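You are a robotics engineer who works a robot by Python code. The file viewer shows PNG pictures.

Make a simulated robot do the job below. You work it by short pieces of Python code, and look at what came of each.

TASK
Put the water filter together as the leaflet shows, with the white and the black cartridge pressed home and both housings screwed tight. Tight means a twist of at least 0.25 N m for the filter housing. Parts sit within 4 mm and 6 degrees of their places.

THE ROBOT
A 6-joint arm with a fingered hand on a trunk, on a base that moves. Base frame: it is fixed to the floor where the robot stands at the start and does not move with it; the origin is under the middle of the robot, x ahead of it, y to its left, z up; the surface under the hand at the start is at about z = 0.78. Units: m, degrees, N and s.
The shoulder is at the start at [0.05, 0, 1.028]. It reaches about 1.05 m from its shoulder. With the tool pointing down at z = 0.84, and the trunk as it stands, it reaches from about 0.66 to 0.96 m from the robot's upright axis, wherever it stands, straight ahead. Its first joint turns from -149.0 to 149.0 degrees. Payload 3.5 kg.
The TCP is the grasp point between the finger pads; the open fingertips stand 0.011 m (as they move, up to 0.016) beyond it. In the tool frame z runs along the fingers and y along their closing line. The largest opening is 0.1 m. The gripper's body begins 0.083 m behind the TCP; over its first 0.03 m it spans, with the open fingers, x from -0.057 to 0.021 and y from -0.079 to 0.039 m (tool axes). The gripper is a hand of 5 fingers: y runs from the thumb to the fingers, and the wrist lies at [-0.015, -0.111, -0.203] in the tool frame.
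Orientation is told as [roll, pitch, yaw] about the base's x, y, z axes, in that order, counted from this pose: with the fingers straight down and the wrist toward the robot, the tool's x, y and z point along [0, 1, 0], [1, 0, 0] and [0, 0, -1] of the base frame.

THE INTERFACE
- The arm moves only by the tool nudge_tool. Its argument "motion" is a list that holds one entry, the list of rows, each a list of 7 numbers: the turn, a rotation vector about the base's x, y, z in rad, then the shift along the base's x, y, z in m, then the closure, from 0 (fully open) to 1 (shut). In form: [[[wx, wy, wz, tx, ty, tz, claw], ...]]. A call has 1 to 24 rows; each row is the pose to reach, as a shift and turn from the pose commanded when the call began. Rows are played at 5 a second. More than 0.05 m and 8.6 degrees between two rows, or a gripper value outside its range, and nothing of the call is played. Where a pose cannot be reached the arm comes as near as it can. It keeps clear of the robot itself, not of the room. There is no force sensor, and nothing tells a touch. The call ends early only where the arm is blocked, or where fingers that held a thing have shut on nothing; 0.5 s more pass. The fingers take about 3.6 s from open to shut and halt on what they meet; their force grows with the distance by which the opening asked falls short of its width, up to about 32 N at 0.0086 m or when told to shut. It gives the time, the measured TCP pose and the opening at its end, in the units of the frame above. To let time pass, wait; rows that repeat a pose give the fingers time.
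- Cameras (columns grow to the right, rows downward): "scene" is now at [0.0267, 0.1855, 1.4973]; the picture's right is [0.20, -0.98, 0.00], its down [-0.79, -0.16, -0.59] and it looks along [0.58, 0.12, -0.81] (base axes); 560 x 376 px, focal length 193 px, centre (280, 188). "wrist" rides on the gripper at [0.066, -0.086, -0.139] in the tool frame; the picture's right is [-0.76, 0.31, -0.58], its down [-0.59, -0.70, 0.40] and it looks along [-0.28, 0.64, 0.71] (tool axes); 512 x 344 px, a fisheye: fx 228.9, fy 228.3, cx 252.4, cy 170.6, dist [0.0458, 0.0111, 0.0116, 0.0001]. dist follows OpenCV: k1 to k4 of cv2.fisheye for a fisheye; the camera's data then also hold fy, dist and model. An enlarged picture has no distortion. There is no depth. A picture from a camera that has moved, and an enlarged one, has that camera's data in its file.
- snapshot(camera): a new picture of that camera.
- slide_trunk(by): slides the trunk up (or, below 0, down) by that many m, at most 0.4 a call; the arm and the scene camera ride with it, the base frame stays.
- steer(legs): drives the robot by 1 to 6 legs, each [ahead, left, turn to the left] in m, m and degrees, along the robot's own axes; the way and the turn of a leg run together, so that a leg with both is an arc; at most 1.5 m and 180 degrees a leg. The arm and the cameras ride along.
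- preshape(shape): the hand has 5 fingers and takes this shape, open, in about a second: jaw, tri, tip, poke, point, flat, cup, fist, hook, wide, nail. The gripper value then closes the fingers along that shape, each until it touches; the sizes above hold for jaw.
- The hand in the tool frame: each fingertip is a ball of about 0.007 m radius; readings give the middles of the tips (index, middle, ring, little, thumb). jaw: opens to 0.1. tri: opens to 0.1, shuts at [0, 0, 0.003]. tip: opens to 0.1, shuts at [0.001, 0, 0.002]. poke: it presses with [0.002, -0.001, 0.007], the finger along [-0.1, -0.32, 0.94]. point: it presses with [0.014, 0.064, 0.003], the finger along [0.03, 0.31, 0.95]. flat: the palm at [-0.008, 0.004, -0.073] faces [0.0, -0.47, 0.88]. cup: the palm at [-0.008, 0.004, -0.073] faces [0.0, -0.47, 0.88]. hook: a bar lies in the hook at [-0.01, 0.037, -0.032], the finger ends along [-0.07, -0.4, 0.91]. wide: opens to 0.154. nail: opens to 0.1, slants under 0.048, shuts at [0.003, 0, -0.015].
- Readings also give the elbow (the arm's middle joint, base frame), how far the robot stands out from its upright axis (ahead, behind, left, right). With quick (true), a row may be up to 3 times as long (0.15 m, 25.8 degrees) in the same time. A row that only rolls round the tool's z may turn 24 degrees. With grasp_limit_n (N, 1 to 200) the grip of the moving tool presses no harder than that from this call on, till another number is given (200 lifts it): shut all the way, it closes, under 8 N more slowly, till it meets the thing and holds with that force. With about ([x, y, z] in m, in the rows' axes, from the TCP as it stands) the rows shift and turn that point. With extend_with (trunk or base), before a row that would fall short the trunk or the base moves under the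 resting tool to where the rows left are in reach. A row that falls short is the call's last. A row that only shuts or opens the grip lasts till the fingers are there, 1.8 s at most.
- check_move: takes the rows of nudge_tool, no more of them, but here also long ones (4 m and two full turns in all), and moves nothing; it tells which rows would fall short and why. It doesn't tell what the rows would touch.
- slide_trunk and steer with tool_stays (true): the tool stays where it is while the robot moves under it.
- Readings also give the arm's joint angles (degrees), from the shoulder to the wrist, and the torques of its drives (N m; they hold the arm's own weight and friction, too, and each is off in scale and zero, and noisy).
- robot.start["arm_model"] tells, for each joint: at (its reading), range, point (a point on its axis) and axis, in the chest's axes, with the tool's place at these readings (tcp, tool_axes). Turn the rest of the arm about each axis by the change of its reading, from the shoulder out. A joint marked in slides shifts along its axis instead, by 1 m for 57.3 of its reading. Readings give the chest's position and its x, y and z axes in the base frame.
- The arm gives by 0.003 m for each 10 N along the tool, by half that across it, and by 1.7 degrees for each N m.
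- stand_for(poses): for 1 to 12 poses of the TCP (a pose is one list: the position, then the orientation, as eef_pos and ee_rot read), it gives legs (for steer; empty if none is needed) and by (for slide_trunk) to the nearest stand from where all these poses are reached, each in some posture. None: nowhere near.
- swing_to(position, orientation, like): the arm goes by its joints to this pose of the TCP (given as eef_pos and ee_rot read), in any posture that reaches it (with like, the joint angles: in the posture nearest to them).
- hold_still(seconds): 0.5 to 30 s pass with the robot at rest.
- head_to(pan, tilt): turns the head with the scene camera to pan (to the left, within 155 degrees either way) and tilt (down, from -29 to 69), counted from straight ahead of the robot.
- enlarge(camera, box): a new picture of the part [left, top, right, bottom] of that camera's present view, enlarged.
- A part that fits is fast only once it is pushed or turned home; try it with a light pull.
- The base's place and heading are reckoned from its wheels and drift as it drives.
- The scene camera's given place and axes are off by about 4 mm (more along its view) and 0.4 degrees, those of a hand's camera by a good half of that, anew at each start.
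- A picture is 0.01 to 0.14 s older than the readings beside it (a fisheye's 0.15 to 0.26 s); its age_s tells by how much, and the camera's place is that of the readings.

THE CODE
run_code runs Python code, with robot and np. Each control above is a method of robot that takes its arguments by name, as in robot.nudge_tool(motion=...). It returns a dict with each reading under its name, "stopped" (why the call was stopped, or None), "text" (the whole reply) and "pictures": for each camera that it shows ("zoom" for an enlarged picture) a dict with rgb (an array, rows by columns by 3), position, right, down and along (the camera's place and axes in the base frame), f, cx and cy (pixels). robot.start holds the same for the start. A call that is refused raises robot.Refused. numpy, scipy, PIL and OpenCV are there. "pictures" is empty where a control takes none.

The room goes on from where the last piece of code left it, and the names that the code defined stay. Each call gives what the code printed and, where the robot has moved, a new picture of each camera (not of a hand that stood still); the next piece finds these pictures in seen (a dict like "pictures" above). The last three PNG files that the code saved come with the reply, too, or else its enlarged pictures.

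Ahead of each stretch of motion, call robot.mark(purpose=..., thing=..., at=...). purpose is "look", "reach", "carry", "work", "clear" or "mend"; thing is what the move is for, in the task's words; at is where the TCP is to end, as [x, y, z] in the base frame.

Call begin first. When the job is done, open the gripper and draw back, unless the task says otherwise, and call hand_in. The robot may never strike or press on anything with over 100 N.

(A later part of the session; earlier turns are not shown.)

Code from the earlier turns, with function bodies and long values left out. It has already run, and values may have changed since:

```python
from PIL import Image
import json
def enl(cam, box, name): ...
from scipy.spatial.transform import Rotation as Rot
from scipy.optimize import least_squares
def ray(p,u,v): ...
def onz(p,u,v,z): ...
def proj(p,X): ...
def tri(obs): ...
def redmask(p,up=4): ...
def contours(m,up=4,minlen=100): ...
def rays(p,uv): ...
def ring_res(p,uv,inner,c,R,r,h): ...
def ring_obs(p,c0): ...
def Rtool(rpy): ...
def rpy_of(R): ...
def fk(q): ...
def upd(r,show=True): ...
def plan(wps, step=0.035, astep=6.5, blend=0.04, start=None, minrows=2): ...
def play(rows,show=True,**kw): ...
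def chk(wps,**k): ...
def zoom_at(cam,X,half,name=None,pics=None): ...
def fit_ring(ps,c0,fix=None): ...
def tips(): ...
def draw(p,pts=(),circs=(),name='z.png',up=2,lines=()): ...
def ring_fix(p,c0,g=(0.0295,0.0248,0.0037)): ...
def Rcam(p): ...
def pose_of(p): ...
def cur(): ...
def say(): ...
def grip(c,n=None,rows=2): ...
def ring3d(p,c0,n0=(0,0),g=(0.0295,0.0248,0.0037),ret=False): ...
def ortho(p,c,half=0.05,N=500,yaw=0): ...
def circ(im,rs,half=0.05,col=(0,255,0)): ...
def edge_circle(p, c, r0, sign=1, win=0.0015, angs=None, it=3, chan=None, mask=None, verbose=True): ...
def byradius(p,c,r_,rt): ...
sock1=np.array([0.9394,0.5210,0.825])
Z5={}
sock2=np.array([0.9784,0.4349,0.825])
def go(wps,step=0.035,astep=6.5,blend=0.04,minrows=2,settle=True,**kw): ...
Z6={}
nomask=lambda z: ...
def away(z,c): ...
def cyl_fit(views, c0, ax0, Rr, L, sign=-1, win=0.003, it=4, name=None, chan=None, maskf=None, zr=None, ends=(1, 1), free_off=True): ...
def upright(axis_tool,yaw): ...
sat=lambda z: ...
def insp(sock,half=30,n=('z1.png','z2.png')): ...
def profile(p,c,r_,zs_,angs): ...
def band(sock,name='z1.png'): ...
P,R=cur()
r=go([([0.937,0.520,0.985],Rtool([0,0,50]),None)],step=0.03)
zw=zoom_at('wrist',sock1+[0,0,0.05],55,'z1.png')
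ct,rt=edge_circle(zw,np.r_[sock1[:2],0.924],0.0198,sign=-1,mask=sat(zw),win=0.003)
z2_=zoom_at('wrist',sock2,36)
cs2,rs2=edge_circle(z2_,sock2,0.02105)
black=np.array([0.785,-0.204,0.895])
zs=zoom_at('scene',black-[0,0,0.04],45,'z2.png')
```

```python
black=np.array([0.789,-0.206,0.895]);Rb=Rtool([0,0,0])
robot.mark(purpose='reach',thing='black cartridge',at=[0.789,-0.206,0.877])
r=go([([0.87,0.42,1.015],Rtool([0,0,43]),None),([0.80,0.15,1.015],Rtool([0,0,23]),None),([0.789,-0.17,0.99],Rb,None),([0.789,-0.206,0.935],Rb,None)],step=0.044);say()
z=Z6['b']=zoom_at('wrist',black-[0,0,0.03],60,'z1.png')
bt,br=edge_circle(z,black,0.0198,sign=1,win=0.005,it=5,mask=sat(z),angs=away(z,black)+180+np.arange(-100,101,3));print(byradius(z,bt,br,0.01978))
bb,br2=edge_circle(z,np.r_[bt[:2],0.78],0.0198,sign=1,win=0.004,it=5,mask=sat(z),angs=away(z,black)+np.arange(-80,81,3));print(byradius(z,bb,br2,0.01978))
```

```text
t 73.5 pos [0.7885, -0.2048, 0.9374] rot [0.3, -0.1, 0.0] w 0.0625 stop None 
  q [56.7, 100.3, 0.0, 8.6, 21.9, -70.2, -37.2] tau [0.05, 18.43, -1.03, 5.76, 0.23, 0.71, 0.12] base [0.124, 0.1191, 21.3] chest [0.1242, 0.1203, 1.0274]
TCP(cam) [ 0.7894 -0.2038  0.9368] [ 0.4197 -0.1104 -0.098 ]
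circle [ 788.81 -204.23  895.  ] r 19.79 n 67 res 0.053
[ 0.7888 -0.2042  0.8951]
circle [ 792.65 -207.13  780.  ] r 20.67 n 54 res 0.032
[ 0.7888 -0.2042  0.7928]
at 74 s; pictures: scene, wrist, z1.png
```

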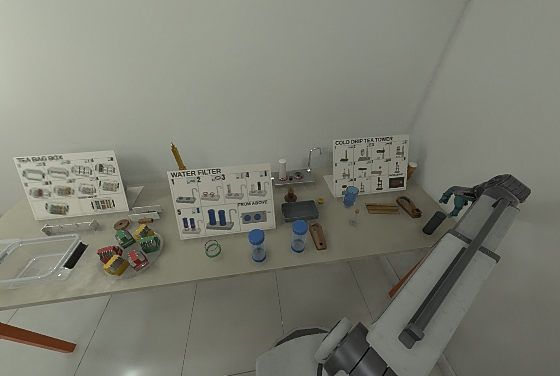

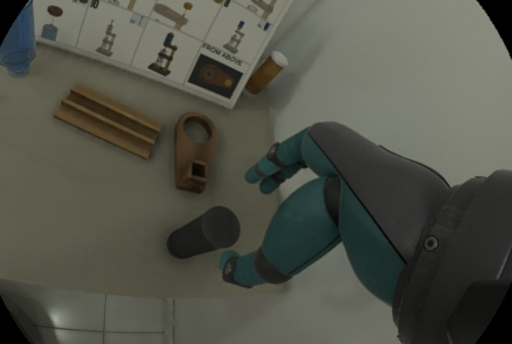

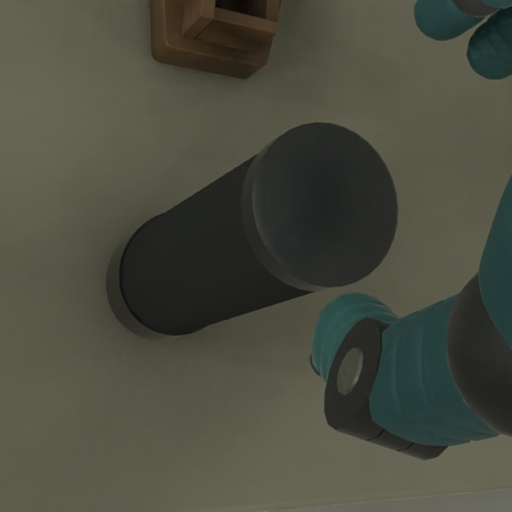

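```python
zs=Z6['wseat']=zoom_at('scene',sock1+[0,0,0.045],24)
r=go([([0.7889,-0.2042,0.8775],Rb,None)],step=0.02);say()
z=zoom_at('wrist',black-[0,0,0.03],70);c,r_=edge_circle(z,bt,0.0198,sign=1,win=0.003,mask=sat(z),angs=away(z,black)+180+np.arange(-100,101,3));P,R=cur();d=R.T@(byradius(z,c,r_,0.01978)-P);print(d,R.T@(c-P))
if np.hypot(*d[:2])<0.003:
    r=grip(1.0,25,rows=1);say()
    robot.mark(purpose='carry',thing='black cartridge',at=[0.979,0.436,0.906])
    P,R=cur()
    r=go([(P+[0,0,0.035],None,None)],step=0.018);say();P,R=cur()
    zw=zoom_at('wrist',P-[0,0,0.03],65);zs=zoom_at('scene',P-[0,0,0.04],45)
    cf,ax=cyl_fit([zw,zs],P-[0,0,0.098],[0,0,1],0.0198,0.115,sign=1,name='z1.png',win=0.003,ends=(0,1))
    print('tool foot',R.T@(cf-P),'axis',R.T@ax)
```

```text
t 75.0 pos [0.7877, -0.2053, 0.8763] rot [-0.2, 0.3, 0.0] w 0.0625 stop None 
  q [56.6, 94.9, 0.0, 8.2, 22.2, -65.1, -39.4] tau [-1.03, 18.36, -0.59, 3.34, 0.28, 0.62, 0.09] base [0.124, 0.1191, 21.3] chest [0.1241, 0.1203, 1.0274]
TCP(cam) [ 0.7869 -0.2036  0.877 ] [-0.1175  0.2411 -0.0149]
circle [ 786.42 -205.14  895.  ] r 20.08 n 27 res 0.048
[-0.0006 -0.0018 -0.0198] [-0.0016 -0.0006 -0.018 ]
t 77.1 pos [0.7878, -0.2053, 0.8763] rot [-0.2, 0.3, 0.0] w 0.0288 stop None 
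  q [56.6, 94.9, 0.0, 8.2, 22.2, -65.1, -39.4] tau [-0.17, 18.71, -1.52, 3.38, 0.27, 0.53, 0.18] base [0.124, 0.1191, 21.3] chest [0.1242, 0.1202, 1.0274]
[[0.0093, 0.0188, 0.0041], [-0.0094, 0.0192, 0.0034], [-0.0236, -0.0182, -0.0462], [-0.0321, -0.0175, -0.0544], [0.0007, -0.0272, 0.0028]]
TCP(cam) [ 0.7869 -0.2036  0.877 ] [-0.1122  0.2298 -0.0213]
t 78.5 pos [0.7872, -0.2066, 0.9118] rot [-0.2, 0.3, 0.0] w 0.0252 stop None 
  q [56.7, 98.1, 0.0, 8.4, 21.7, -68.2, -38.2] tau [-0.59, 19.3, -1.49, 4.7, 0.43, 0.64, 0.09] base [0.124, 0.1191, 21.3] chest [0.1242, 0.1202, 1.0274]
TCP(cam) [ 0.7874 -0.205   0.9103] [-0.0731  0.3285 -0.0234]
code37:9: RuntimeWarning: invalid value encountered in arccos
  o=views[k]['position']-c;e1=o-(o@a)*a;D=np.linalg.norm(e1);e1/=D;e2=np.cross(a,e1);th=np.arccos(Rr/D)
cyl foot [ 787.31 -209.3   807.23] lean deg (x,y) [ 2.7  -1.03] off [ 29.82 -23.86] n [75, 49] res px 0.32
tool foot [-0.0042  0.0005  0.1031] axis [-0.0193  0.0413 -0.999 ]
at 79 s; pictures: scene, wrist, z1.png
```

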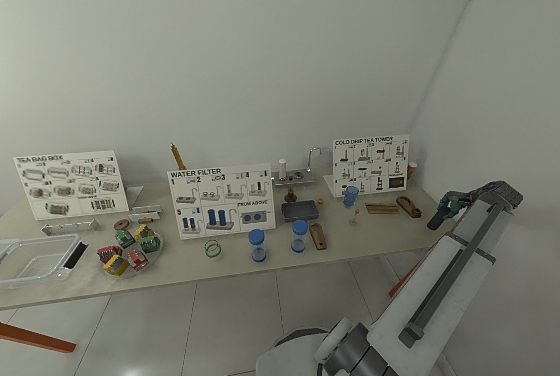

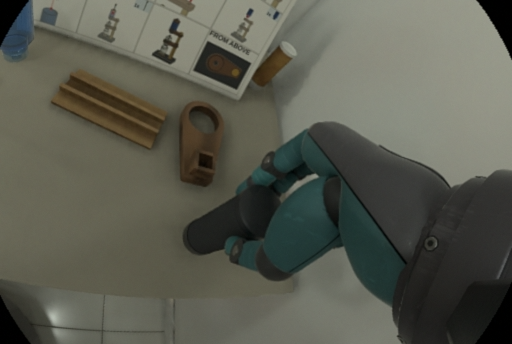

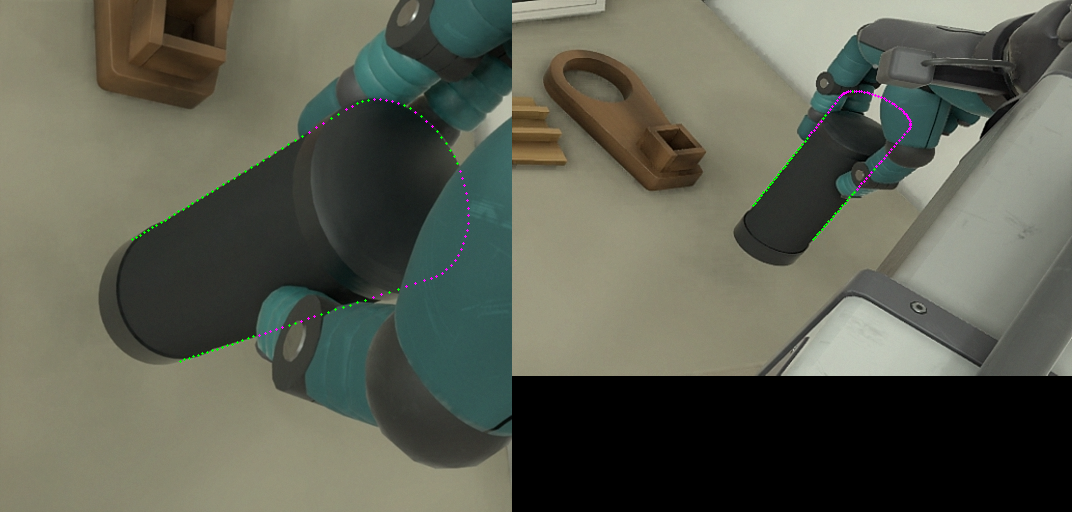

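```python
none=np.zeros((512,512),bool)
f0=onz(zw,164,296,P[2]-0.097);t0=onz(zw,388,192,P[2]+0.018);print(f0,t0)
a0=away(zw,f0)
cb,rb=edge_circle(zw,f0,0.0198,sign=1,angs=a0+np.arange(-78,79,2),mask=none,win=0.0015);fb=byradius(zw,cb,rb,0.01978)
ct,rt=edge_circle(zw,t0,0.0198,sign=-1,mask=none,win=0.0015,angs=a0+np.arange(-75,76,2));tb=byradius(zw,ct,rt,0.01978)
print(R.T@(cb-P),R.T@(fb-P),R.T@(ct-P),R.T@(tb-P))
draw(zw,[],[(ct,rt),(cb,rb)],'z1.png')
```

```text
[ 0.7857 -0.2079  0.8133] [ 0.7853 -0.2055  0.9283]
circle [ 785.65 -207.51  813.29] r 19.65 n 78 res 0.048
circle [ 786.07 -206.74  928.29] r 19.63 n 48 res 0.035
[-0.0024 -0.0012  0.097 ] [-0.0028 -0.0006  0.0986] [-0.0017 -0.0014 -0.018 ] [-0.0023 -0.0007 -0.017 ]
at 79 s; pictures: z1.png
```

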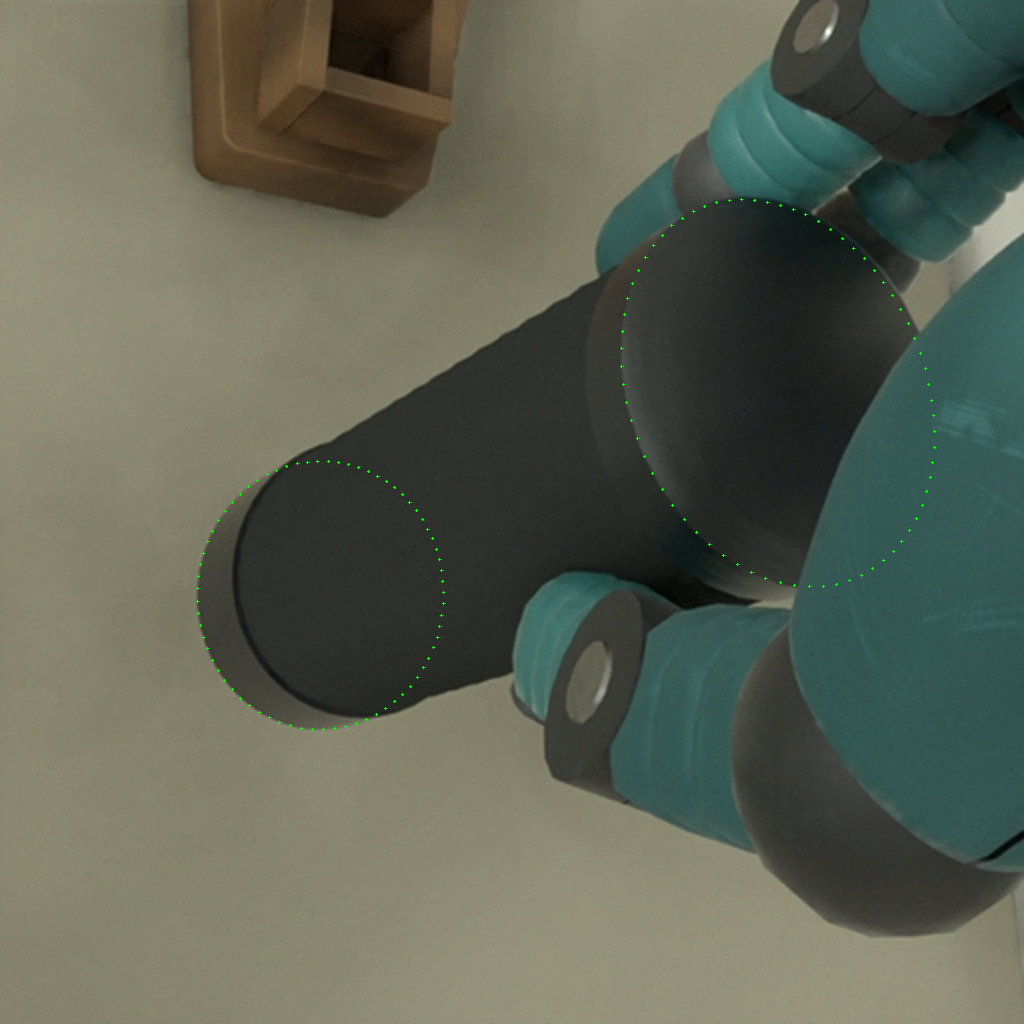

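```python
ft=np.array([-0.0027,-0.0008,0.098]);at=np.array([0.005,-0.001,-1.]);at/=np.linalg.norm(at)
sock2=np.array([0.979,0.4357,0.825])
Rt=upright(at,45);goal=sock2+[0,0,0.018]-Rt@ft
r=go([([0.788,-0.19,1.0],None,None),([0.79,0.0,1.035],Rtool([0,0,15]),None),([0.815,0.22,1.035],Rtool([0,0,31]),None),([0.90,0.38,1.02],Rt,None),([goal[0]-0.012,goal[1]-0.008,0.99],Rt,None),(goal,Rt,None)],step=0.042);say();P,R=cur()
z=zoom_at('wrist',sock2+[0,0,0.008],32);a0=away(z,sock2)
cs,rs=edge_circle(z,sock2,0.02105,angs=a0+np.arange(-100,101,2),win=0.002);sb=byradius(z,cs,rs,0.02107)
cb,rb=edge_circle(z,P+R@ft,0.0198,sign=1,angs=a0+np.arange(-78,79,2),mask=none,win=0.001);fb=byradius(z,cb,rb,0.01978)
print(sb,fb,fb-sb,cb-sb)
draw(z,[],[(cs,rs),(cb,rb)],'z1.png',up=1)
zs=zoom_at('scene',sock2+[0,0,0.05],30,'z2.png')
```

```text
t 84.2 pos [0.9765, 0.4372, 0.9441] rot [0.1, 0.1, 44.9] w 0.0246 stop None 
  q [5.6, 98.8, 0.0, 17.0, 18.7, -66.8, -31.8] tau [0.87, 21.92, -1.08, 5.02, 0.36, 0.74, 0.04] base [0.124, 0.1191, 21.3] chest [0.126, 0.1225, 1.0262]
TCP(cam) [0.9776 0.4377 0.9422] [ 0.16    0.0863 45.1072]
circle [979.48 435.9  825.  ] r 21.13 n 101 res 0.024
circle [978.28 436.   844.18] r 19.73 n 71 res 0.028
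[0.9792 0.4359 0.8257] [0.9786 0.436  0.8436] [-0.0006  0.0002  0.0179] [-0.0009  0.0001  0.0185]
at 84 s; pictures: scene, wrist, z1.png, z2.png
```

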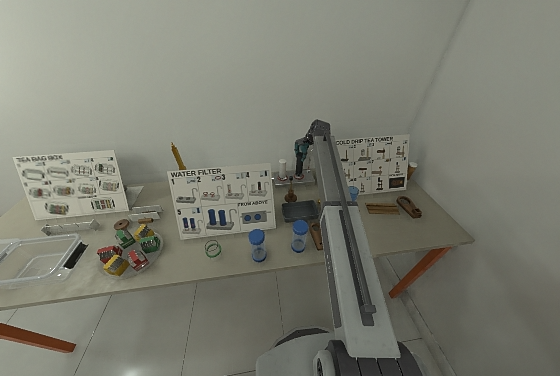

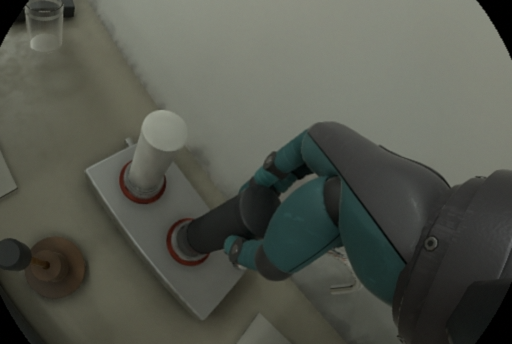

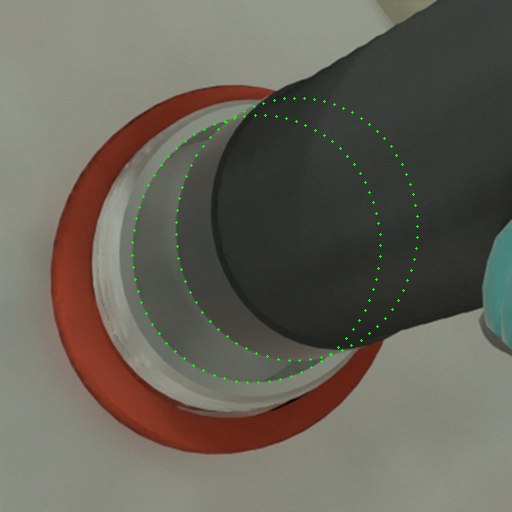

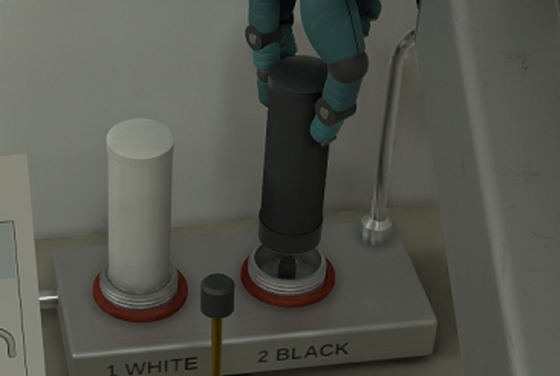

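```python
r=go([(P+[0.0007,-0.0002,-0.026],None,None)],step=0.008,settle=False);say();P,R=cur()
if r['joint torques'][1]>15:
    robot.mark(purpose='work',thing='black cartridge',at=[0.978,0.4375,0.906])
    r=go([(P+[0,0,-0.022],None,None)],step=0.004,grasp_limit_n=32);say();P,R=cur()
z=band(sock2)
zs=zoom_at('scene',sock2+[0,0,0.05],30,'z2.png')
```

```text
t 85.5 pos [0.9786, 0.4353, 0.918] rot [0.1, 0.0, 44.9] w 0.0234 stop None 
  q [5.8, 96.9, 0.0, 16.8, 19.2, -64.9, -32.6] tau [0.77, 20.83, -1.26, 3.19, -0.08, 0.3, -0.02] base [0.124, 0.1191, 21.3] chest [0.1258, 0.1225, 1.0263]
TCP(cam) [0.9793 0.4375 0.9173] [ 0.2461 -0.0836 45.0269]
t 87.3 pos [0.9805, 0.4357, 0.9071] rot [0.0, -0.3, 44.9] w 0.0241 stop None 
  q [5.8, 95.9, 0.0, 16.8, 19.4, -63.7, -33.0] tau [0.93, -0.63, -1.1, 0.15, -1.74, -1.57, -0.19] base [0.124, 0.1191, 21.3] chest [0.1225, 0.1218, 1.0283]
TCP(cam) [0.9797 0.4358 0.9069] [ 0.116  -0.444  44.9531]
circle [981.9  436.75 825.  ] r 23.24 n 60 res 0.149
[59. 57. 55. 52. 50. 48. 45. 41. 38. 36. 34. 32. 30. 29. 28. 27. 27. 26. 26. 26. 26. 26. 25. 25. 25. 25. 25. 24. 24.]
at 87 s; pictures: scene, wrist, z1.png, z2.png
```

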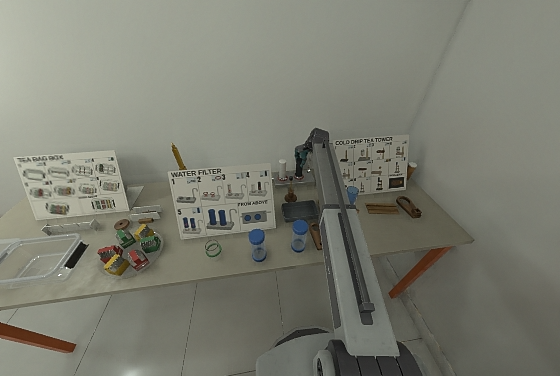

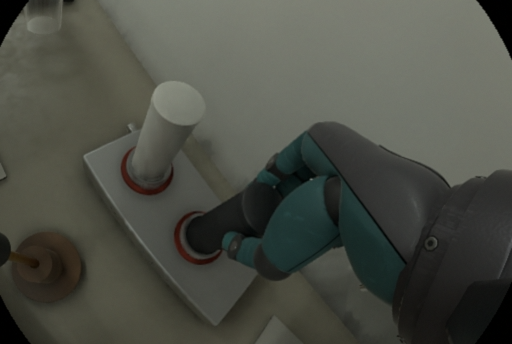

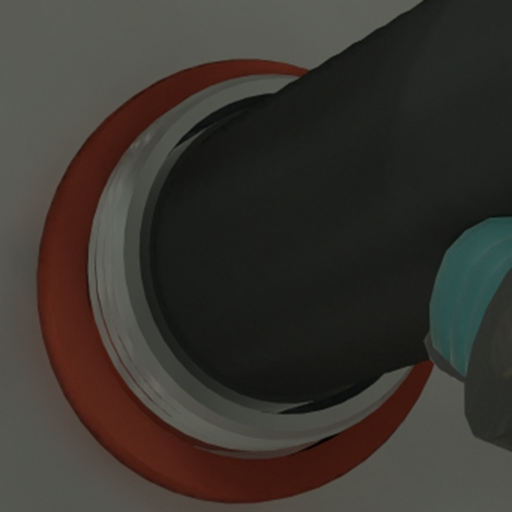

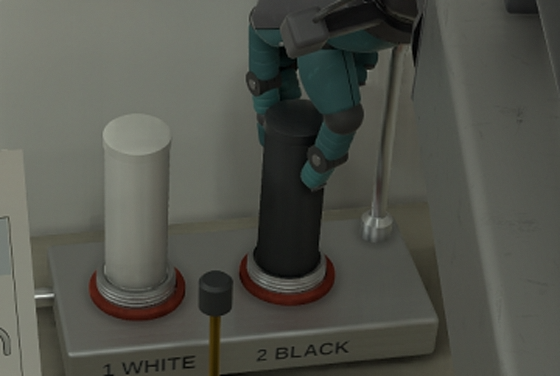

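```python
r=go([(P+[0,0,0.015],None,None)],step=0.006);say();P,R=cur()
z=zoom_at('wrist',sock2,30,'z1.png')
zs=zoom_at('scene',sock2+[0,0,0.05],30,'z2.png')
```

```text
t 88.3 pos [0.9787, 0.4364, 0.9081] rot [0.1, 0.0, 45.0] w 0.0235 stop None 
  q [5.8, 96.3, 0.0, 16.8, 19.3, -64.3, -32.8] tau [0.88, 23.41, -1.21, 3.49, 0.13, 0.58, -0.01] base [0.124, 0.1191, 21.3] chest [0.1248, 0.1218, 1.028]
TCP(cam) [0.9799 0.4364 0.9077] [ 0.2107 -0.0111 44.9741]
at 88 s; pictures: scene, wrist, z1.png, z2.png
```

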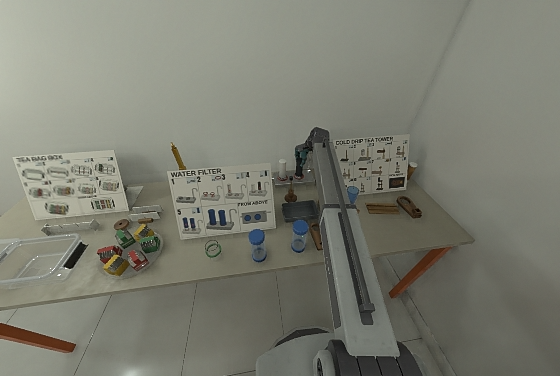

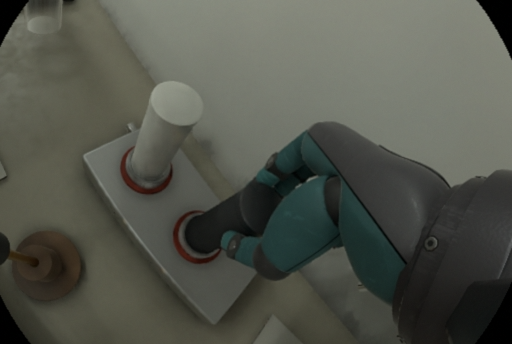

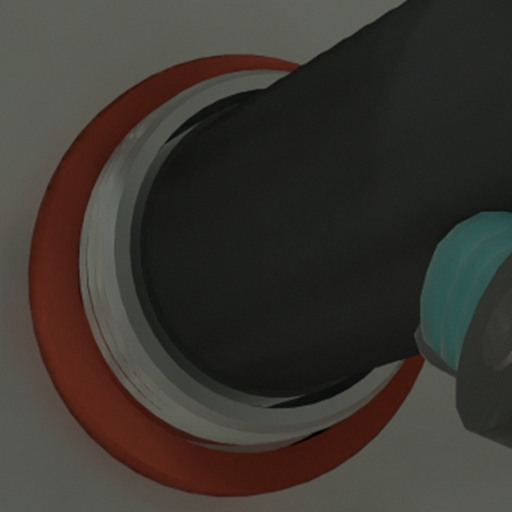

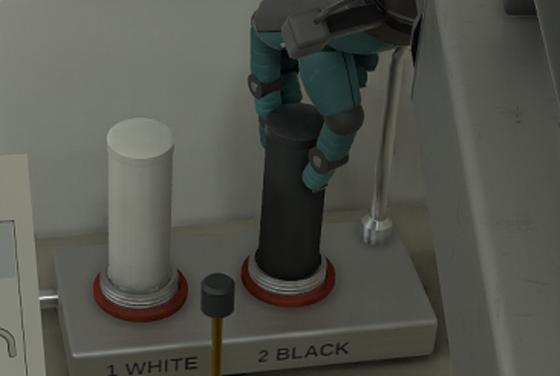

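```python
r=go([(P+[0,0,0.0015],None,None)],step=0.006,settle=False);say()
z=zoom_at('wrist',sock2,30,'z3.png')
draw(Z6['h2'],name='z1.png')
Image.fromarray(np.clip(np.hstack([Z5['h1']['rgb'],Z5['h2']['rgb']])*1.6,0,255).astype(np.uint8)).save('z2.png')
```

```text
t 88.9 pos [0.979, 0.4361, 0.9084] rot [0.1, 0.0, 45.0] w 0.0236 stop None 
  q [5.8, 96.3, 0.0, 16.7, 19.3, -64.4, -32.8] tau [0.99, 28.09, -0.95, 4.97, 0.43, 1.23, 0.12] base [0.124, 0.1191, 21.3] chest [0.1253, 0.1219, 1.0281]
TCP(cam) [0.9801 0.4361 0.908 ] [ 0.2308  0.0269 44.972 ]
at 89 s; pictures: scene, wrist, z3.png, z1.png, z2.png
```

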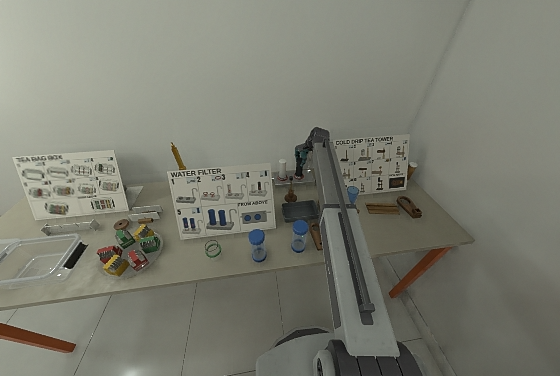

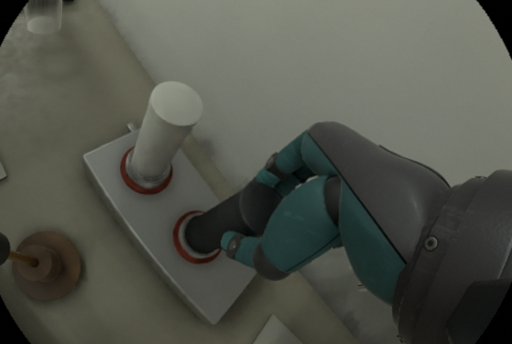

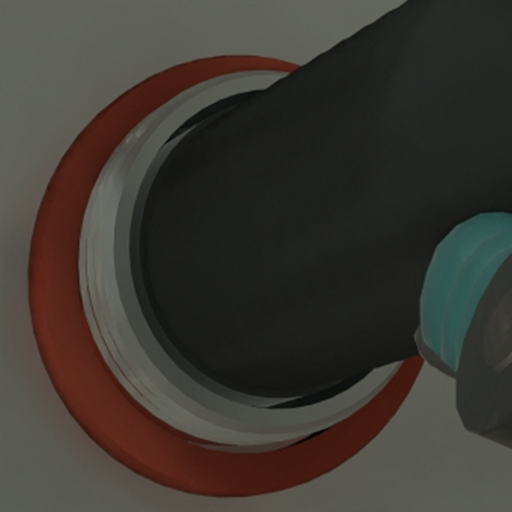

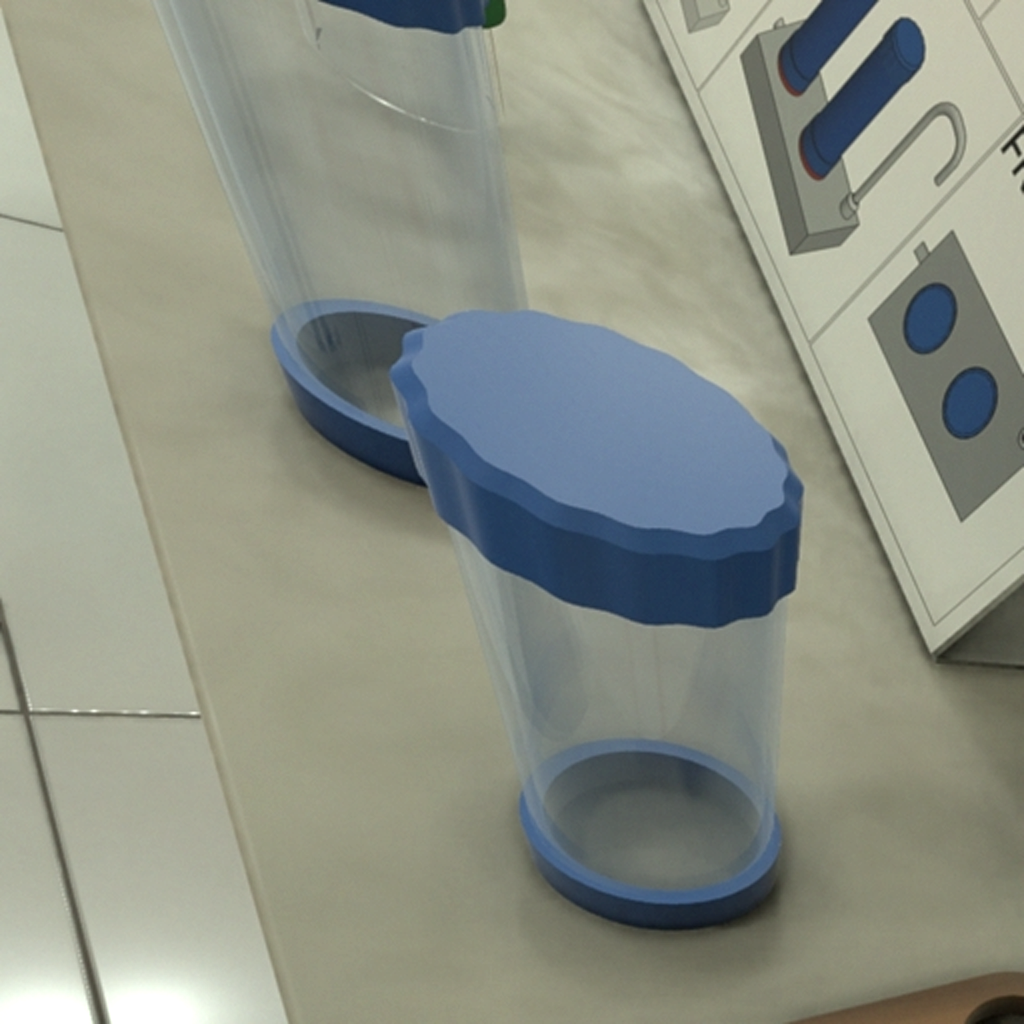

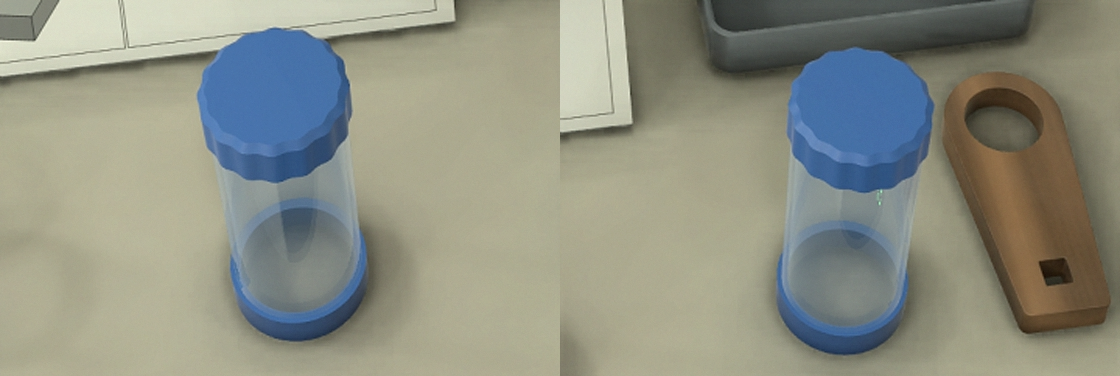

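```python
blue=lambda a:(a[...,2]-a[...,0])/(a.sum(2)+10)*100
def nm(p): return np.zeros(p['rgb'].shape[:2],bool)
p=Z6['h2'];c0=onz(p,327,425,0.78)
hb,hr=edge_circle(p,c0,0.029,sign=-1,chan=blue,mask=nm(p),win=0.005,angs=away(p,c0)+np.arange(-80,81,2),it=5)
for zt in (0.90,0.91,0.92):
    edge_circle(p,onz(p,300,210,zt),0.028,sign=-1,chan=lambda a:a[...,2],mask=nm(p),win=0.004,it=1,angs=away(p,c0)+np.arange(-100,101,2))
H={}
for n,uv,ut in (('h1',(300,285),(274,90)),('h2',(283,300),(301,103))):
    p=Z5[n];c0=onz(p,*uv,0.78)
    H[n],_=edge_circle(p,c0,0.029,sign=-1,chan=blue,mask=nm(p),win=0.005,angs=away(p,c0)+np.arange(-80,81,2),it=5)
    print([onz(p,*ut,zt) for zt in (0.90,0.91)])
p=Z6['h2'];zz=np.arange(0.775,0.92,0.001)
pr=profile(dict(p,rgb=np.dstack([blue(p['rgb'].astype(float))]*3)),hb,hr,zz,away(p,hb)+np.arange(-20,20,1));print([(round(a,3),int(b)) for a,b in zip(zz,pr)][::2])
def ik(P,R,chest,head,q0=None):
    Rz=Rot.from_euler('z',head,degrees=True).as_matrix();p=Rz.T@(np.array(P)-chest);Rl=Rz.T@R
    idx=[0,1,3,4,5,6]
    def f(y):
        q=np.zeros(7);q[idx]=y;a,b,_,_=fk(q);return np.r_[(a-p)*10,Rot.from_matrix(b@Rl.T).as_rotvec()]
    s=least_squares(f,np.array([0,100,12,0,-65,0.]) if q0 is None else q0)
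    return s.x
ch=np.array([0.125,0.122,1.028])
for s_ in (sock1,sock2):
    for rng in (range(20,141,20),range(0,-101,-20)):
        q=None
        for yaw in rng:
            q=ik([s_[0],s_[1],0.935],Rtool([0,0,yaw]),ch,21.3,q);print(yaw,np.round(q,1))
```

```text
circle [550.   339.56 780.  ] r 29.3 n 77 res 0.158
circle [541.29 370.7  900.  ] r 30.97 n 77 res 0.451
circle [544.6  358.15 910.  ] r 29.18 n 101 res 0.46
circle [547.93 345.58 920.  ] r 27.46 n 87 res 0.343
circle [462.77 480.87 780.  ] r 29.23 n 81 res 0.08
[array([0.4762, 0.4883, 0.9   ]), array([0.4701, 0.4851, 0.91  ])]
circle [547.79 337.53 780.  ] r 29.37 n 81 res 0.082
[array([0.5653, 0.3401, 0.9   ]), array([0.5577, 0.3393, 0.91  ])]
[(np.float64(0.775), -5), (np.float64(0.777), -4), (np.float64(0.779), 0), (np.float64(0.781), 12), (np.float64(0.783), 15), (np.float64(0.785), 15), (np.float64(0.787), 16), (np.float64(0.789), 16), (np.float64(0.791), 17), (np.float64(0.793), 20), (np.float64(0.795), 20), (np.float64(0.797), 20), (np.float64(0.799), 19), (np.float64(0.801), 16), (np.float64(0.803), 8), (np.float64(0.805), 1), (np.float64(0.807), 0), (np.float64(0.809), 0), (np.float64(0.811), 0), (np.float64(0.813), 0), (np.float64(0.815), 0), (np.float64(0.817), 0), (np.float64(0.819), 0), (np.float64(0.821), 0), (np.float64(0.823), 0), (np.float64(0.825), 0), (np.float64(0.827), 0), (np.float64(0.829), 0), (np.float64(0.831), 0), (np.float64(0.833), 0), (np.float64(0.835), 0), (np.float64(0.837), 0), (np.float64(0.839), 0), (np.float64(0.841), 1), (np.float64(0.843), 1), (np.float64(0.845), 2), (np.float64(0.847), 2), (np.float64(0.849), 3), (np.float64(0.851), 4), (np.float64(0.853), 5), (np.float64(0.855), 5), (np.float64(0.857), 6), (np.float64(0.859), 7), (np.float64(0.861), 9), (np.float64(0.863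), 10), (np.float64(0.865), 8), (np.float64(0.867), 3), (np.float64(0.869), 0), (np.float64(0.871), -1), (np.float64(0.873), -1), (np.float64(0.875), -1), (np.float64(0.877), -1), (np.float64(0.879), -1), (np.float64(0.881), -1), (np.float64(0.883), -1), (np.float64(0.885), -1), (np.float64(0.887), -1), (np.float64(0.889), -1), (np.float64(0.891), -1), (np.float64(0.893), -1), (np.float64(0.895), -1), (np.float64(0.897), -1), (np.float64(0.899), -1), (np.float64(0.901), -1), (np.float64(0.903), 0), (np.float64(0.905), 22), (np.float64(0.907), 25), (np.float64(0.909), 25), (np.float64(0.911), 25), (np.float64(0.913), 25), (np.float64(0.915), 25), (np.float64(0.917), 25), (np.float64(0.919), 25)]
20 [ -4.9  98.4  15.6  -4.3 -61.6   7. ]
40 [ -2.   98.3  16.1  11.2 -62.9 -18.6]
60 [  0.3  98.1  17.4  23.9 -69.5 -41.8]
80 [  1.9  97.8  19.3  32.2 -79.3 -61.4]
100 [  2.4  97.4  21.4  36.5 -90.6 -78.5]
120 [   2.    97.1   23.6   37.2 -102.1  -94.3]
140 [   0.9   96.8   25.6   34.6 -112.9 -110.3]
0 [ -7.9  98.3  16.  -18.7 -66.1  31.8]
-20 [-10.3  98.1  17.2 -29.3 -75.1  53.5]
-40 [-12.   97.8  19.  -35.3 -86.4  72. ]
-60 [-12.6  97.4  21.1 -37.4 -98.3  88.6]
-80 [ -12.4   97.1   23.3  -35.9 -109.8  105. ]
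-100 [ -11.3   96.9   25.3  -30.8 -120.   122.5]
20 [  2.3  98.4  15.8   0.6 -61.3  -1.1]
40 [  5.1  98.2  16.6  15.6 -64.5 -26.2]
60 [  7.2  98.   18.1  27.  -72.3 -48.3]
80 [  8.4  97.6  20.1  33.9 -82.7 -67. ]
100 [  8.6  97.3  22.3  37.  -94.2 -83.5]
120 [   8.    97.    24.4   36.7 -105.6  -99.2]
140 [   6.6   96.8   26.3   33.1 -116.1 -115.6]
0 [ -0.7  98.3  15.9 -14.5 -64.1  24.3]
-20 [ -3.4  98.2  16.9 -26.5 -71.9  47. ]
-40 [ -5.3  97.9  18.5 -33.9 -82.6  66.4]
-60 [ -6.2  97.5  20.6 -37.1 -94.5  83.5]
-80 [  -6.2   97.2   22.8  -36.7 -106.2   99.8]
-100 [  -5.4   96.9   24.9  -32.8 -116.9  116.8]
at 89 s; pictures: none, as the robot has not moved
```

```python
robot.mark(purpose='clear',thing='black cartridge',at=[0.975,0.437,1.0])
r=play([[0,0,0,0,0,-0.002,0.8],[0,0,0,0,0,-0.002,0.38]])
r=go([([0.978,0.437,0.96],None,0.33),([0.95,0.43,1.0],Rtool([0,0,47]),0.22)],step=0.03,settle=False);say()
zs=Z6['both']=zoom_at('scene',(sock1+sock2)/2+[0,0,0.045],30,'z2.png')
h2=np.array([0.549,0.341,0.923]);h1=np.array([0.463,0.485,0.923])
robot.mark(purpose='reach',thing='first filter housing',at=[0.549,0.341,0.915])
r=upd(robot.steer(legs=[[-0.16,0,0]]));say()
Rh=Rtool([0,0,55])
r=go([([0.60,0.35,1.0],Rh,None),([0.549,0.341,0.965],Rh,None)],step=0.035);say();print(r['fingertips'])
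z=Z6['h2top']=zoom_at('wrist',h2-[0,0,0.04],70,'z1.png')
```

```text
t 90.9 pos [0.9791, 0.4356, 0.9099] rot [0.1, -0.1, 45.0] w 0.0634 stop None 
  q [5.8, 96.3, 0.0, 16.7, 19.3, -64.3, -32.9] tau [0.32, 22.05, -1.03, 4.6, 0.12, 0.6, 0.11] base [0.124, 0.1191, 21.3] chest [0.1247, 0.1217, 1.0283]
t 92.6 pos [0.9503, 0.4311, 0.9998] rot [-0.3, -0.4, 46.8] w 0.079 stop None 
  q [5.8, 103.3, 0.0, 16.0, 19.2, -71.2, -32.2] tau [-0.37, 20.47, -1.43, 7.28, 0.18, 0.59, 0.16] base [0.124, 0.1191, 21.3] chest [0.1247, 0.1217, 1.0283]
TCP(cam) [0.9509 0.4301 0.9983] [-0.1808 -0.2671 46.7396]
t 94.3 pos [0.8022, 0.3742, 1.001] rot [-0.1, -0.1, 46.7] w 0.0787 stop None 
  q [5.7, 103.4, 0.0, 16.0, 19.1, -71.5, -32.0] tau [-0.29, 20.41, -1.06, 7.93, 0.2, 0.56, 0.06] base [-0.0216, 0.0644, 21.6] chest [-0.0235, 0.0646, 1.0272]
TCP(cam) [0.8024 0.3735 0.9999] [-0.0119 -0.0529 46.7703]
t 97.2 pos [0.5481, 0.3405, 0.9657] rot [0.0, 0.0, 54.9] w 0.0787 stop None 
  q [3.0, 105.7, 0.0, 2.1, 21.7, -75.5, -36.3] tau [0.42, 14.23, -1.73, 9.09, 0.33, 0.59, 0.06] base [-0.0211, 0.0645, 21.5] chest [-0.0233, 0.0647, 1.0272]
TCP(cam) [0.5483 0.3404 0.9646] [-0.0178 -0.0332 54.9128]
[[0.0089, 0.0459, 0.0031], [-0.0083, 0.0463, 0.0026], [-0.0244, -0.0169, -0.0411], [-0.0337, -0.0155, -0.0482], [0.0007, -0.0469, 0.0036]]
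at 97 s; pictures: scene, wrist, z2.png, z1.png
```

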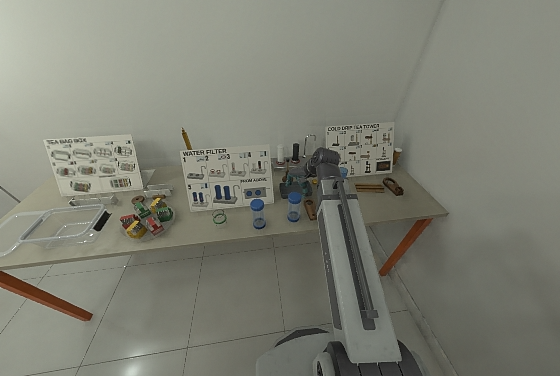

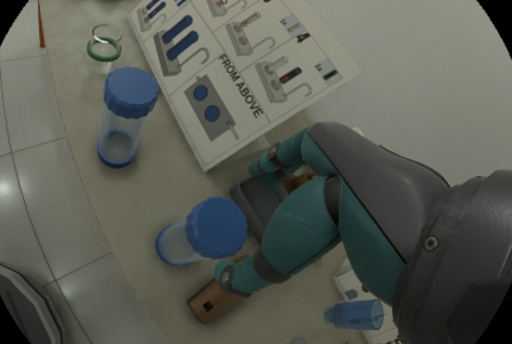

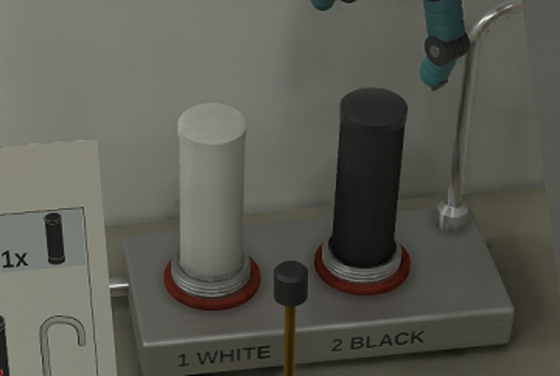

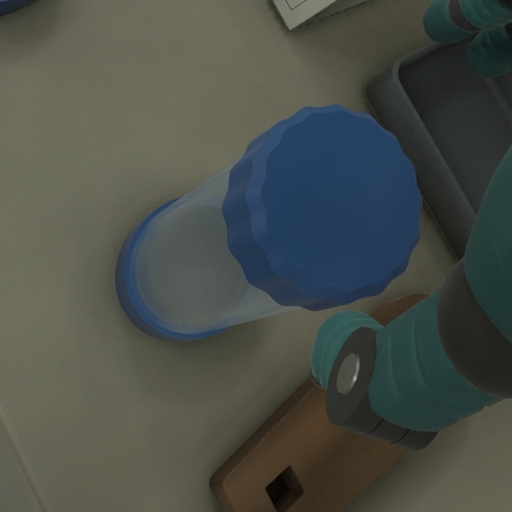

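```python
a0=away(z,h2)
hb,hr=edge_circle(z,np.r_[h2[:2],0.78],0.0293,sign=-1,chan=blue,mask=nm(z),win=0.004,angs=a0+np.arange(-85,86,2),it=5)
zs=zoom_at('scene',h2-[0,0,0.07],30)
hbs,hrs=edge_circle(zs,hb-[0,0.004,0],0.0293,sign=-1,chan=blue,mask=nm(zs),win=0.004,angs=away(zs,h2)+np.arange(-85,86,2),it=5)
a=[circ(ortho(p,np.r_[c[:2],zt],0.04,yaw=55),[0.027,0.029],0.04) for p,c in ((z,hb),(zs,hbs)) for zt in (0.921,0.925)]
Image.fromarray(np.vstack([np.hstack(a[:2]),np.hstack(a[2:])])).save('z1.png')
# the cartridges' tops, from the scene picture
p=Z6['both']
for s_,sg in ((sock1,-1),(sock2,1)):
    edge_circle(p,np.r_[s_[:2]-[0,0.0043],0.924],0.0198,sign=sg,mask=sat(p),win=0.003,angs=away(p,s_)+180+np.arange(-95,96,3));print(s_)
```

```text
circle [549.14 340.37 780.  ] r 28.99 n 75 res 0.078
circle [547.37 336.91 780.  ] r 29.09 n 86 res 0.095
circle [942.88 518.63 924.  ] r 18.95 n 62 res 0.233
[0.9394 0.521  0.825 ]
circle [984.56 431.92 924.  ] r 19.65 n 62 res 0.189
[0.979  0.4357 0.825 ]
at 97 s; pictures: z1.png
```

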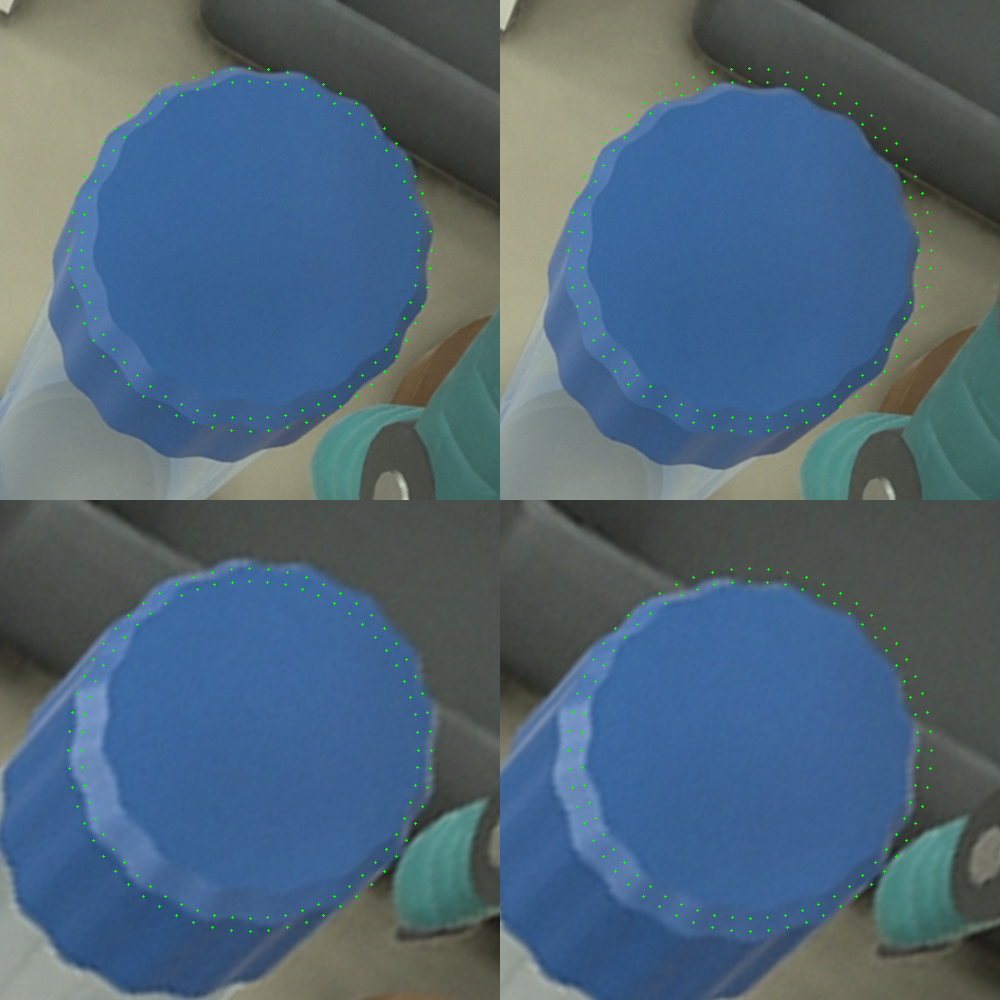

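```python
redc=lambda a:a[...,0]-a[...,1]
ims=[]
for p,s_,off in ((Z6['both'],sock1,[0.00054,-0.00067,0]),(Z6['both'],sock2,[0.00113,-0.0007,0]),(Z6['wseat'],sock1,[0.00054,-0.00067,0])):
    c,_=edge_circle(p,s_-[0,0.0043,0.016],0.030,sign=-1,win=0.003,chan=redc,mask=nm(p),angs=np.arange(100,290,3))
    c=c-off
    ims.append(np.vstack([circ(ortho(p,np.r_[c[:2],zt],0.03,N=330,yaw=12),[0.0198],0.03) for zt in (0.923,0.926)]))
Image.fromarray(np.hstack(ims)).save('z1.png')
p=Z6['s'];ims=[circ(ortho(p,np.r_[0.69807,0.18455,zt],0.03,N=330,yaw=-8),[0.0198],0.03) for zt in (0.895,0.898)]
Image.fromarray(np.hstack(ims)).save('z2.png')
```

```text
circle [939.68 516.57 809.  ] r 29.5 n 64 res 0.125
circle [980.2  430.26 809.  ] r 29.48 n 64 res 0.227
circle [939.14 516.13 809.  ] r 29.58 n 64 res 0.143
at 97 s; pictures: z1.png, z2.png
```

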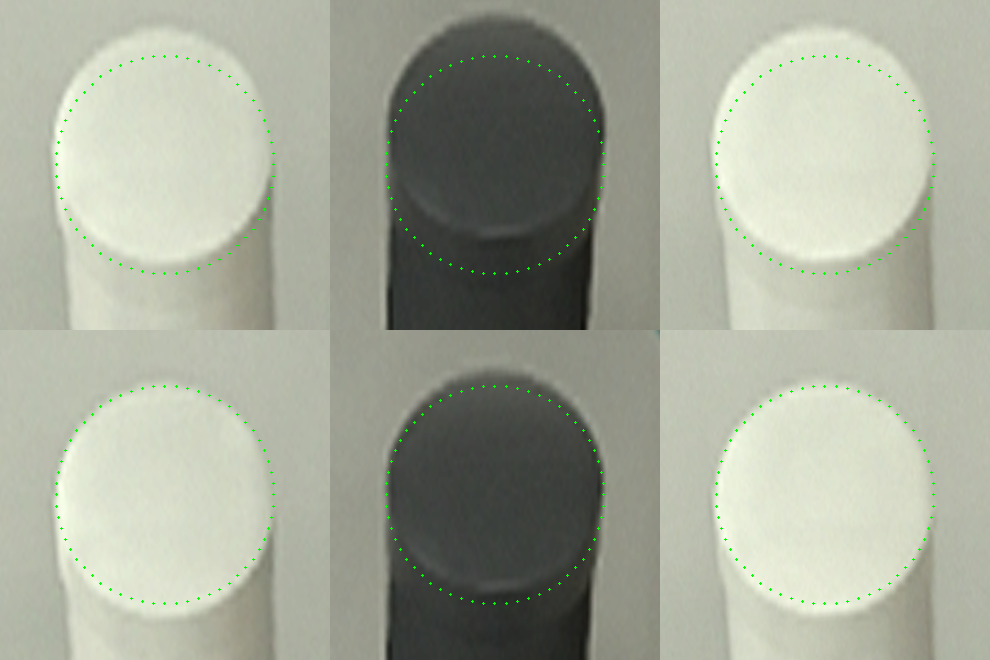

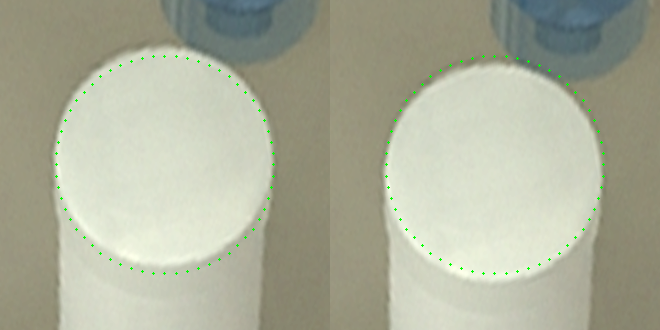

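```python
import os,glob
fs=sorted(glob.glob('*_*.png'));print(len(fs),fs[-60:])
im=Image.open(fs[-5]);print(im.info)
```

```text
0 []
Traceback (most recent call last):
  File "code58", line 4, in <module>
    im=Image.open(fs[-5]);print(im.info)
                  ~~^^^^
IndexError: list index out of range
at 97 s; pictures: none, as the robot has not moved
```

```python
print(os.getcwd());print(sorted(os.listdir('.'))[:40])
for d in os.listdir('.'):
    if os.path.isdir(d): print(d,len(os.listdir(d)),sorted(os.listdir(d))[-10:])
```

```text
/workdir/runs/start0
['.link', '.mark', '.new', '.shown', 'now.json', 'pics', 'printed.txt', 'z1.png', 'z2.png', 'z3.png']
.link 1091 ['out55', 'out56', 'out57', 'out58', 'out6', 'out7', 'out8', 'out9', 'pid', 'up']
.shown 220 ['055_0.jpg', '055_0.png', '055_1.jpg', '055_1.png', '056_0.jpg', '056_0.png', '057_0.jpg', '057_0.png', '057_1.jpg', '057_1.png']
pics 968 ['494_scene.json', '494_scene.png', '494_wrist.json', '494_wrist.png', '495_scene.json', '495_scene.png', '496_zoom.json', '496_zoom.png', '497_wrist.json', '497_wrist.png']
at 97 s; pictures: none, as the robot has not moved
```

```python
def load(n):
    f=glob.glob('pics/%03d_zoom.json'%n)[0];d=json.load(open(f));d={k:(np.array(v) if isinstance(v,list) else v) for k,v in d.items()};d['rgb']=np.array(Image.open(f[:-4]+'png').convert('RGB'));return d
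print(open('pics/496_zoom.json').read())
for f in sorted(glob.glob('pics/*_zoom.json'))[-52:]:
    d=json.load(open(f));print(f,d.get('position'),d.get('f'))
```

```text
{"position": [-0.0459, 0.2306, 1.5136], "right": [0.283, -0.9591, 0.0006], "down": [-0.6423, -0.19, -0.7426], "along": [0.7123, 0.2098, -0.6698], "f": 1769.1, "cx": 160.8, "cy": 18.3, "age_s": 0.035}
pics/233_zoom.json [0.8705, 0.4234, 0.9776] 863.6
pics/236_zoom.json [0.1022, 0.2882, 1.5136] 2417.8
pics/240_zoom.json [0.8705, 0.4234, 0.9776] 966.3
pics/248_zoom.json [0.865, 0.4251, 1.0873] 1168.0
pics/251_zoom.json [0.865, 0.4251, 1.0873] 1110.7
pics/254_zoom.json [0.1021, 0.2881, 1.5136] 2250.6
pics/259_zoom.json [0.865, 0.4251, 1.0873] 1110.7
pics/262_zoom.json [0.865, 0.4251, 1.0873] 1168.0
pics/265_zoom.json [0.1021, 0.2881, 1.5136] 3086.5
pics/268_zoom.json [0.1021, 0.2881, 1.5136] 3086.5
pics/274_zoom.json [0.602, 0.1449, 1.0814] 831.1
pics/277_zoom.json [0.1014, 0.2873, 1.5137] 1686.8
pics/281_zoom.json [0.602, 0.1449, 1.0814] 424.7
pics/287_zoom.json [0.5993, 0.1475, 1.0146] 748.2
pics/291_zoom.json [0.5993, 0.1475, 1.0146] 748.2
pics/294_zoom.json [0.1015, 0.2873, 1.5137] 1686.8
pics/305_zoom.json [0.5995, 0.146, 1.0498] 797.8
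pics/308_zoom.json [0.1014, 0.2873, 1.5137] 1686.8
pics/316_zoom.json [0.8301, 0.4959, 1.0815] 749.3
pics/319_zoom.json [0.1021, 0.2884, 1.5136] 2000.5
pics/322_zoom.json [0.8301, 0.4959, 1.0815] 1648.3
pics/325_zoom.json [0.8301, 0.4959, 1.0815] 1151.4
pics/329_zoom.json [0.1021, 0.2884, 1.5136] 3086.5
pics/336_zoom.json [0.8291, 0.4941, 1.0511] 1697.0
pics/339_zoom.json [0.1017, 0.2883, 1.5137] 1960.4
pics/347_zoom.json [0.829, 0.4947, 1.0437] 1708.9
pics/350_zoom.json [0.1002, 0.2873, 1.5139] 1960.4
pics/353_zoom.json [0.829, 0.4947, 1.0437] 749.3
pics/356_zoom.json [0.829, 0.4947, 1.0437] 1163.8
pics/364_zoom.json [0.8294, 0.4939, 1.0407] 1708.9
pics/367_zoom.json [0.0993, 0.2869, 1.514] 1960.4
pics/375_zoom.json [0.8317, 0.4952, 1.0439] 1706.0
pics/383_zoom.json [0.829, 0.4951, 1.0439] 1708.9
pics/392_zoom.json [0.8298, 0.4976, 1.1225] 892.9
pics/395_zoom.json [0.8298, 0.4976, 1.1225] 1162.4
pics/398_zoom.json [0.1021, 0.2884, 1.5136] 1200.3
pics/401_zoom.json [0.1021, 0.2884, 1.5136] 1960.4
pics/408_zoom.json [0.703, -0.1385, 1.0758] 835.4
pics/412_zoom.json [0.1016, 0.2862, 1.5138] 2250.6
pics/418_zoom.json [0.7013, -0.1371, 1.0159] 750.4
pics/429_zoom.json [0.702, -0.1386, 1.0494] 799.1
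pics/432_zoom.json [0.1016, 0.2862, 1.5138] 1200.3
pics/440_zoom.json [0.8703, 0.4232, 1.0812] 1566.1
pics/443_zoom.json [0.1023, 0.2882, 1.5136] 1769.1
pics/455_zoom.json [0.8714, 0.4208, 1.0451] 1714.9
pics/458_zoom.json [0.0991, 0.2871, 1.514] 1800.5
pics/466_zoom.json [0.8725, 0.4219, 1.0466] 1714.9
pics/469_zoom.json [0.1024, 0.2883, 1.5134] 1769.1
pics/476_zoom.json [0.8728, 0.4217, 1.047] 1714.9
pics/484_zoom.json [0.1021, 0.2881, 1.5136] 1800.5
pics/492_zoom.json [0.4445, 0.3079, 1.1032] 695.3
pics/496_zoom.json [-0.0459, 0.2306, 1.5136] 1769.1
at 97 s; pictures: none, as the robot has not moved
```

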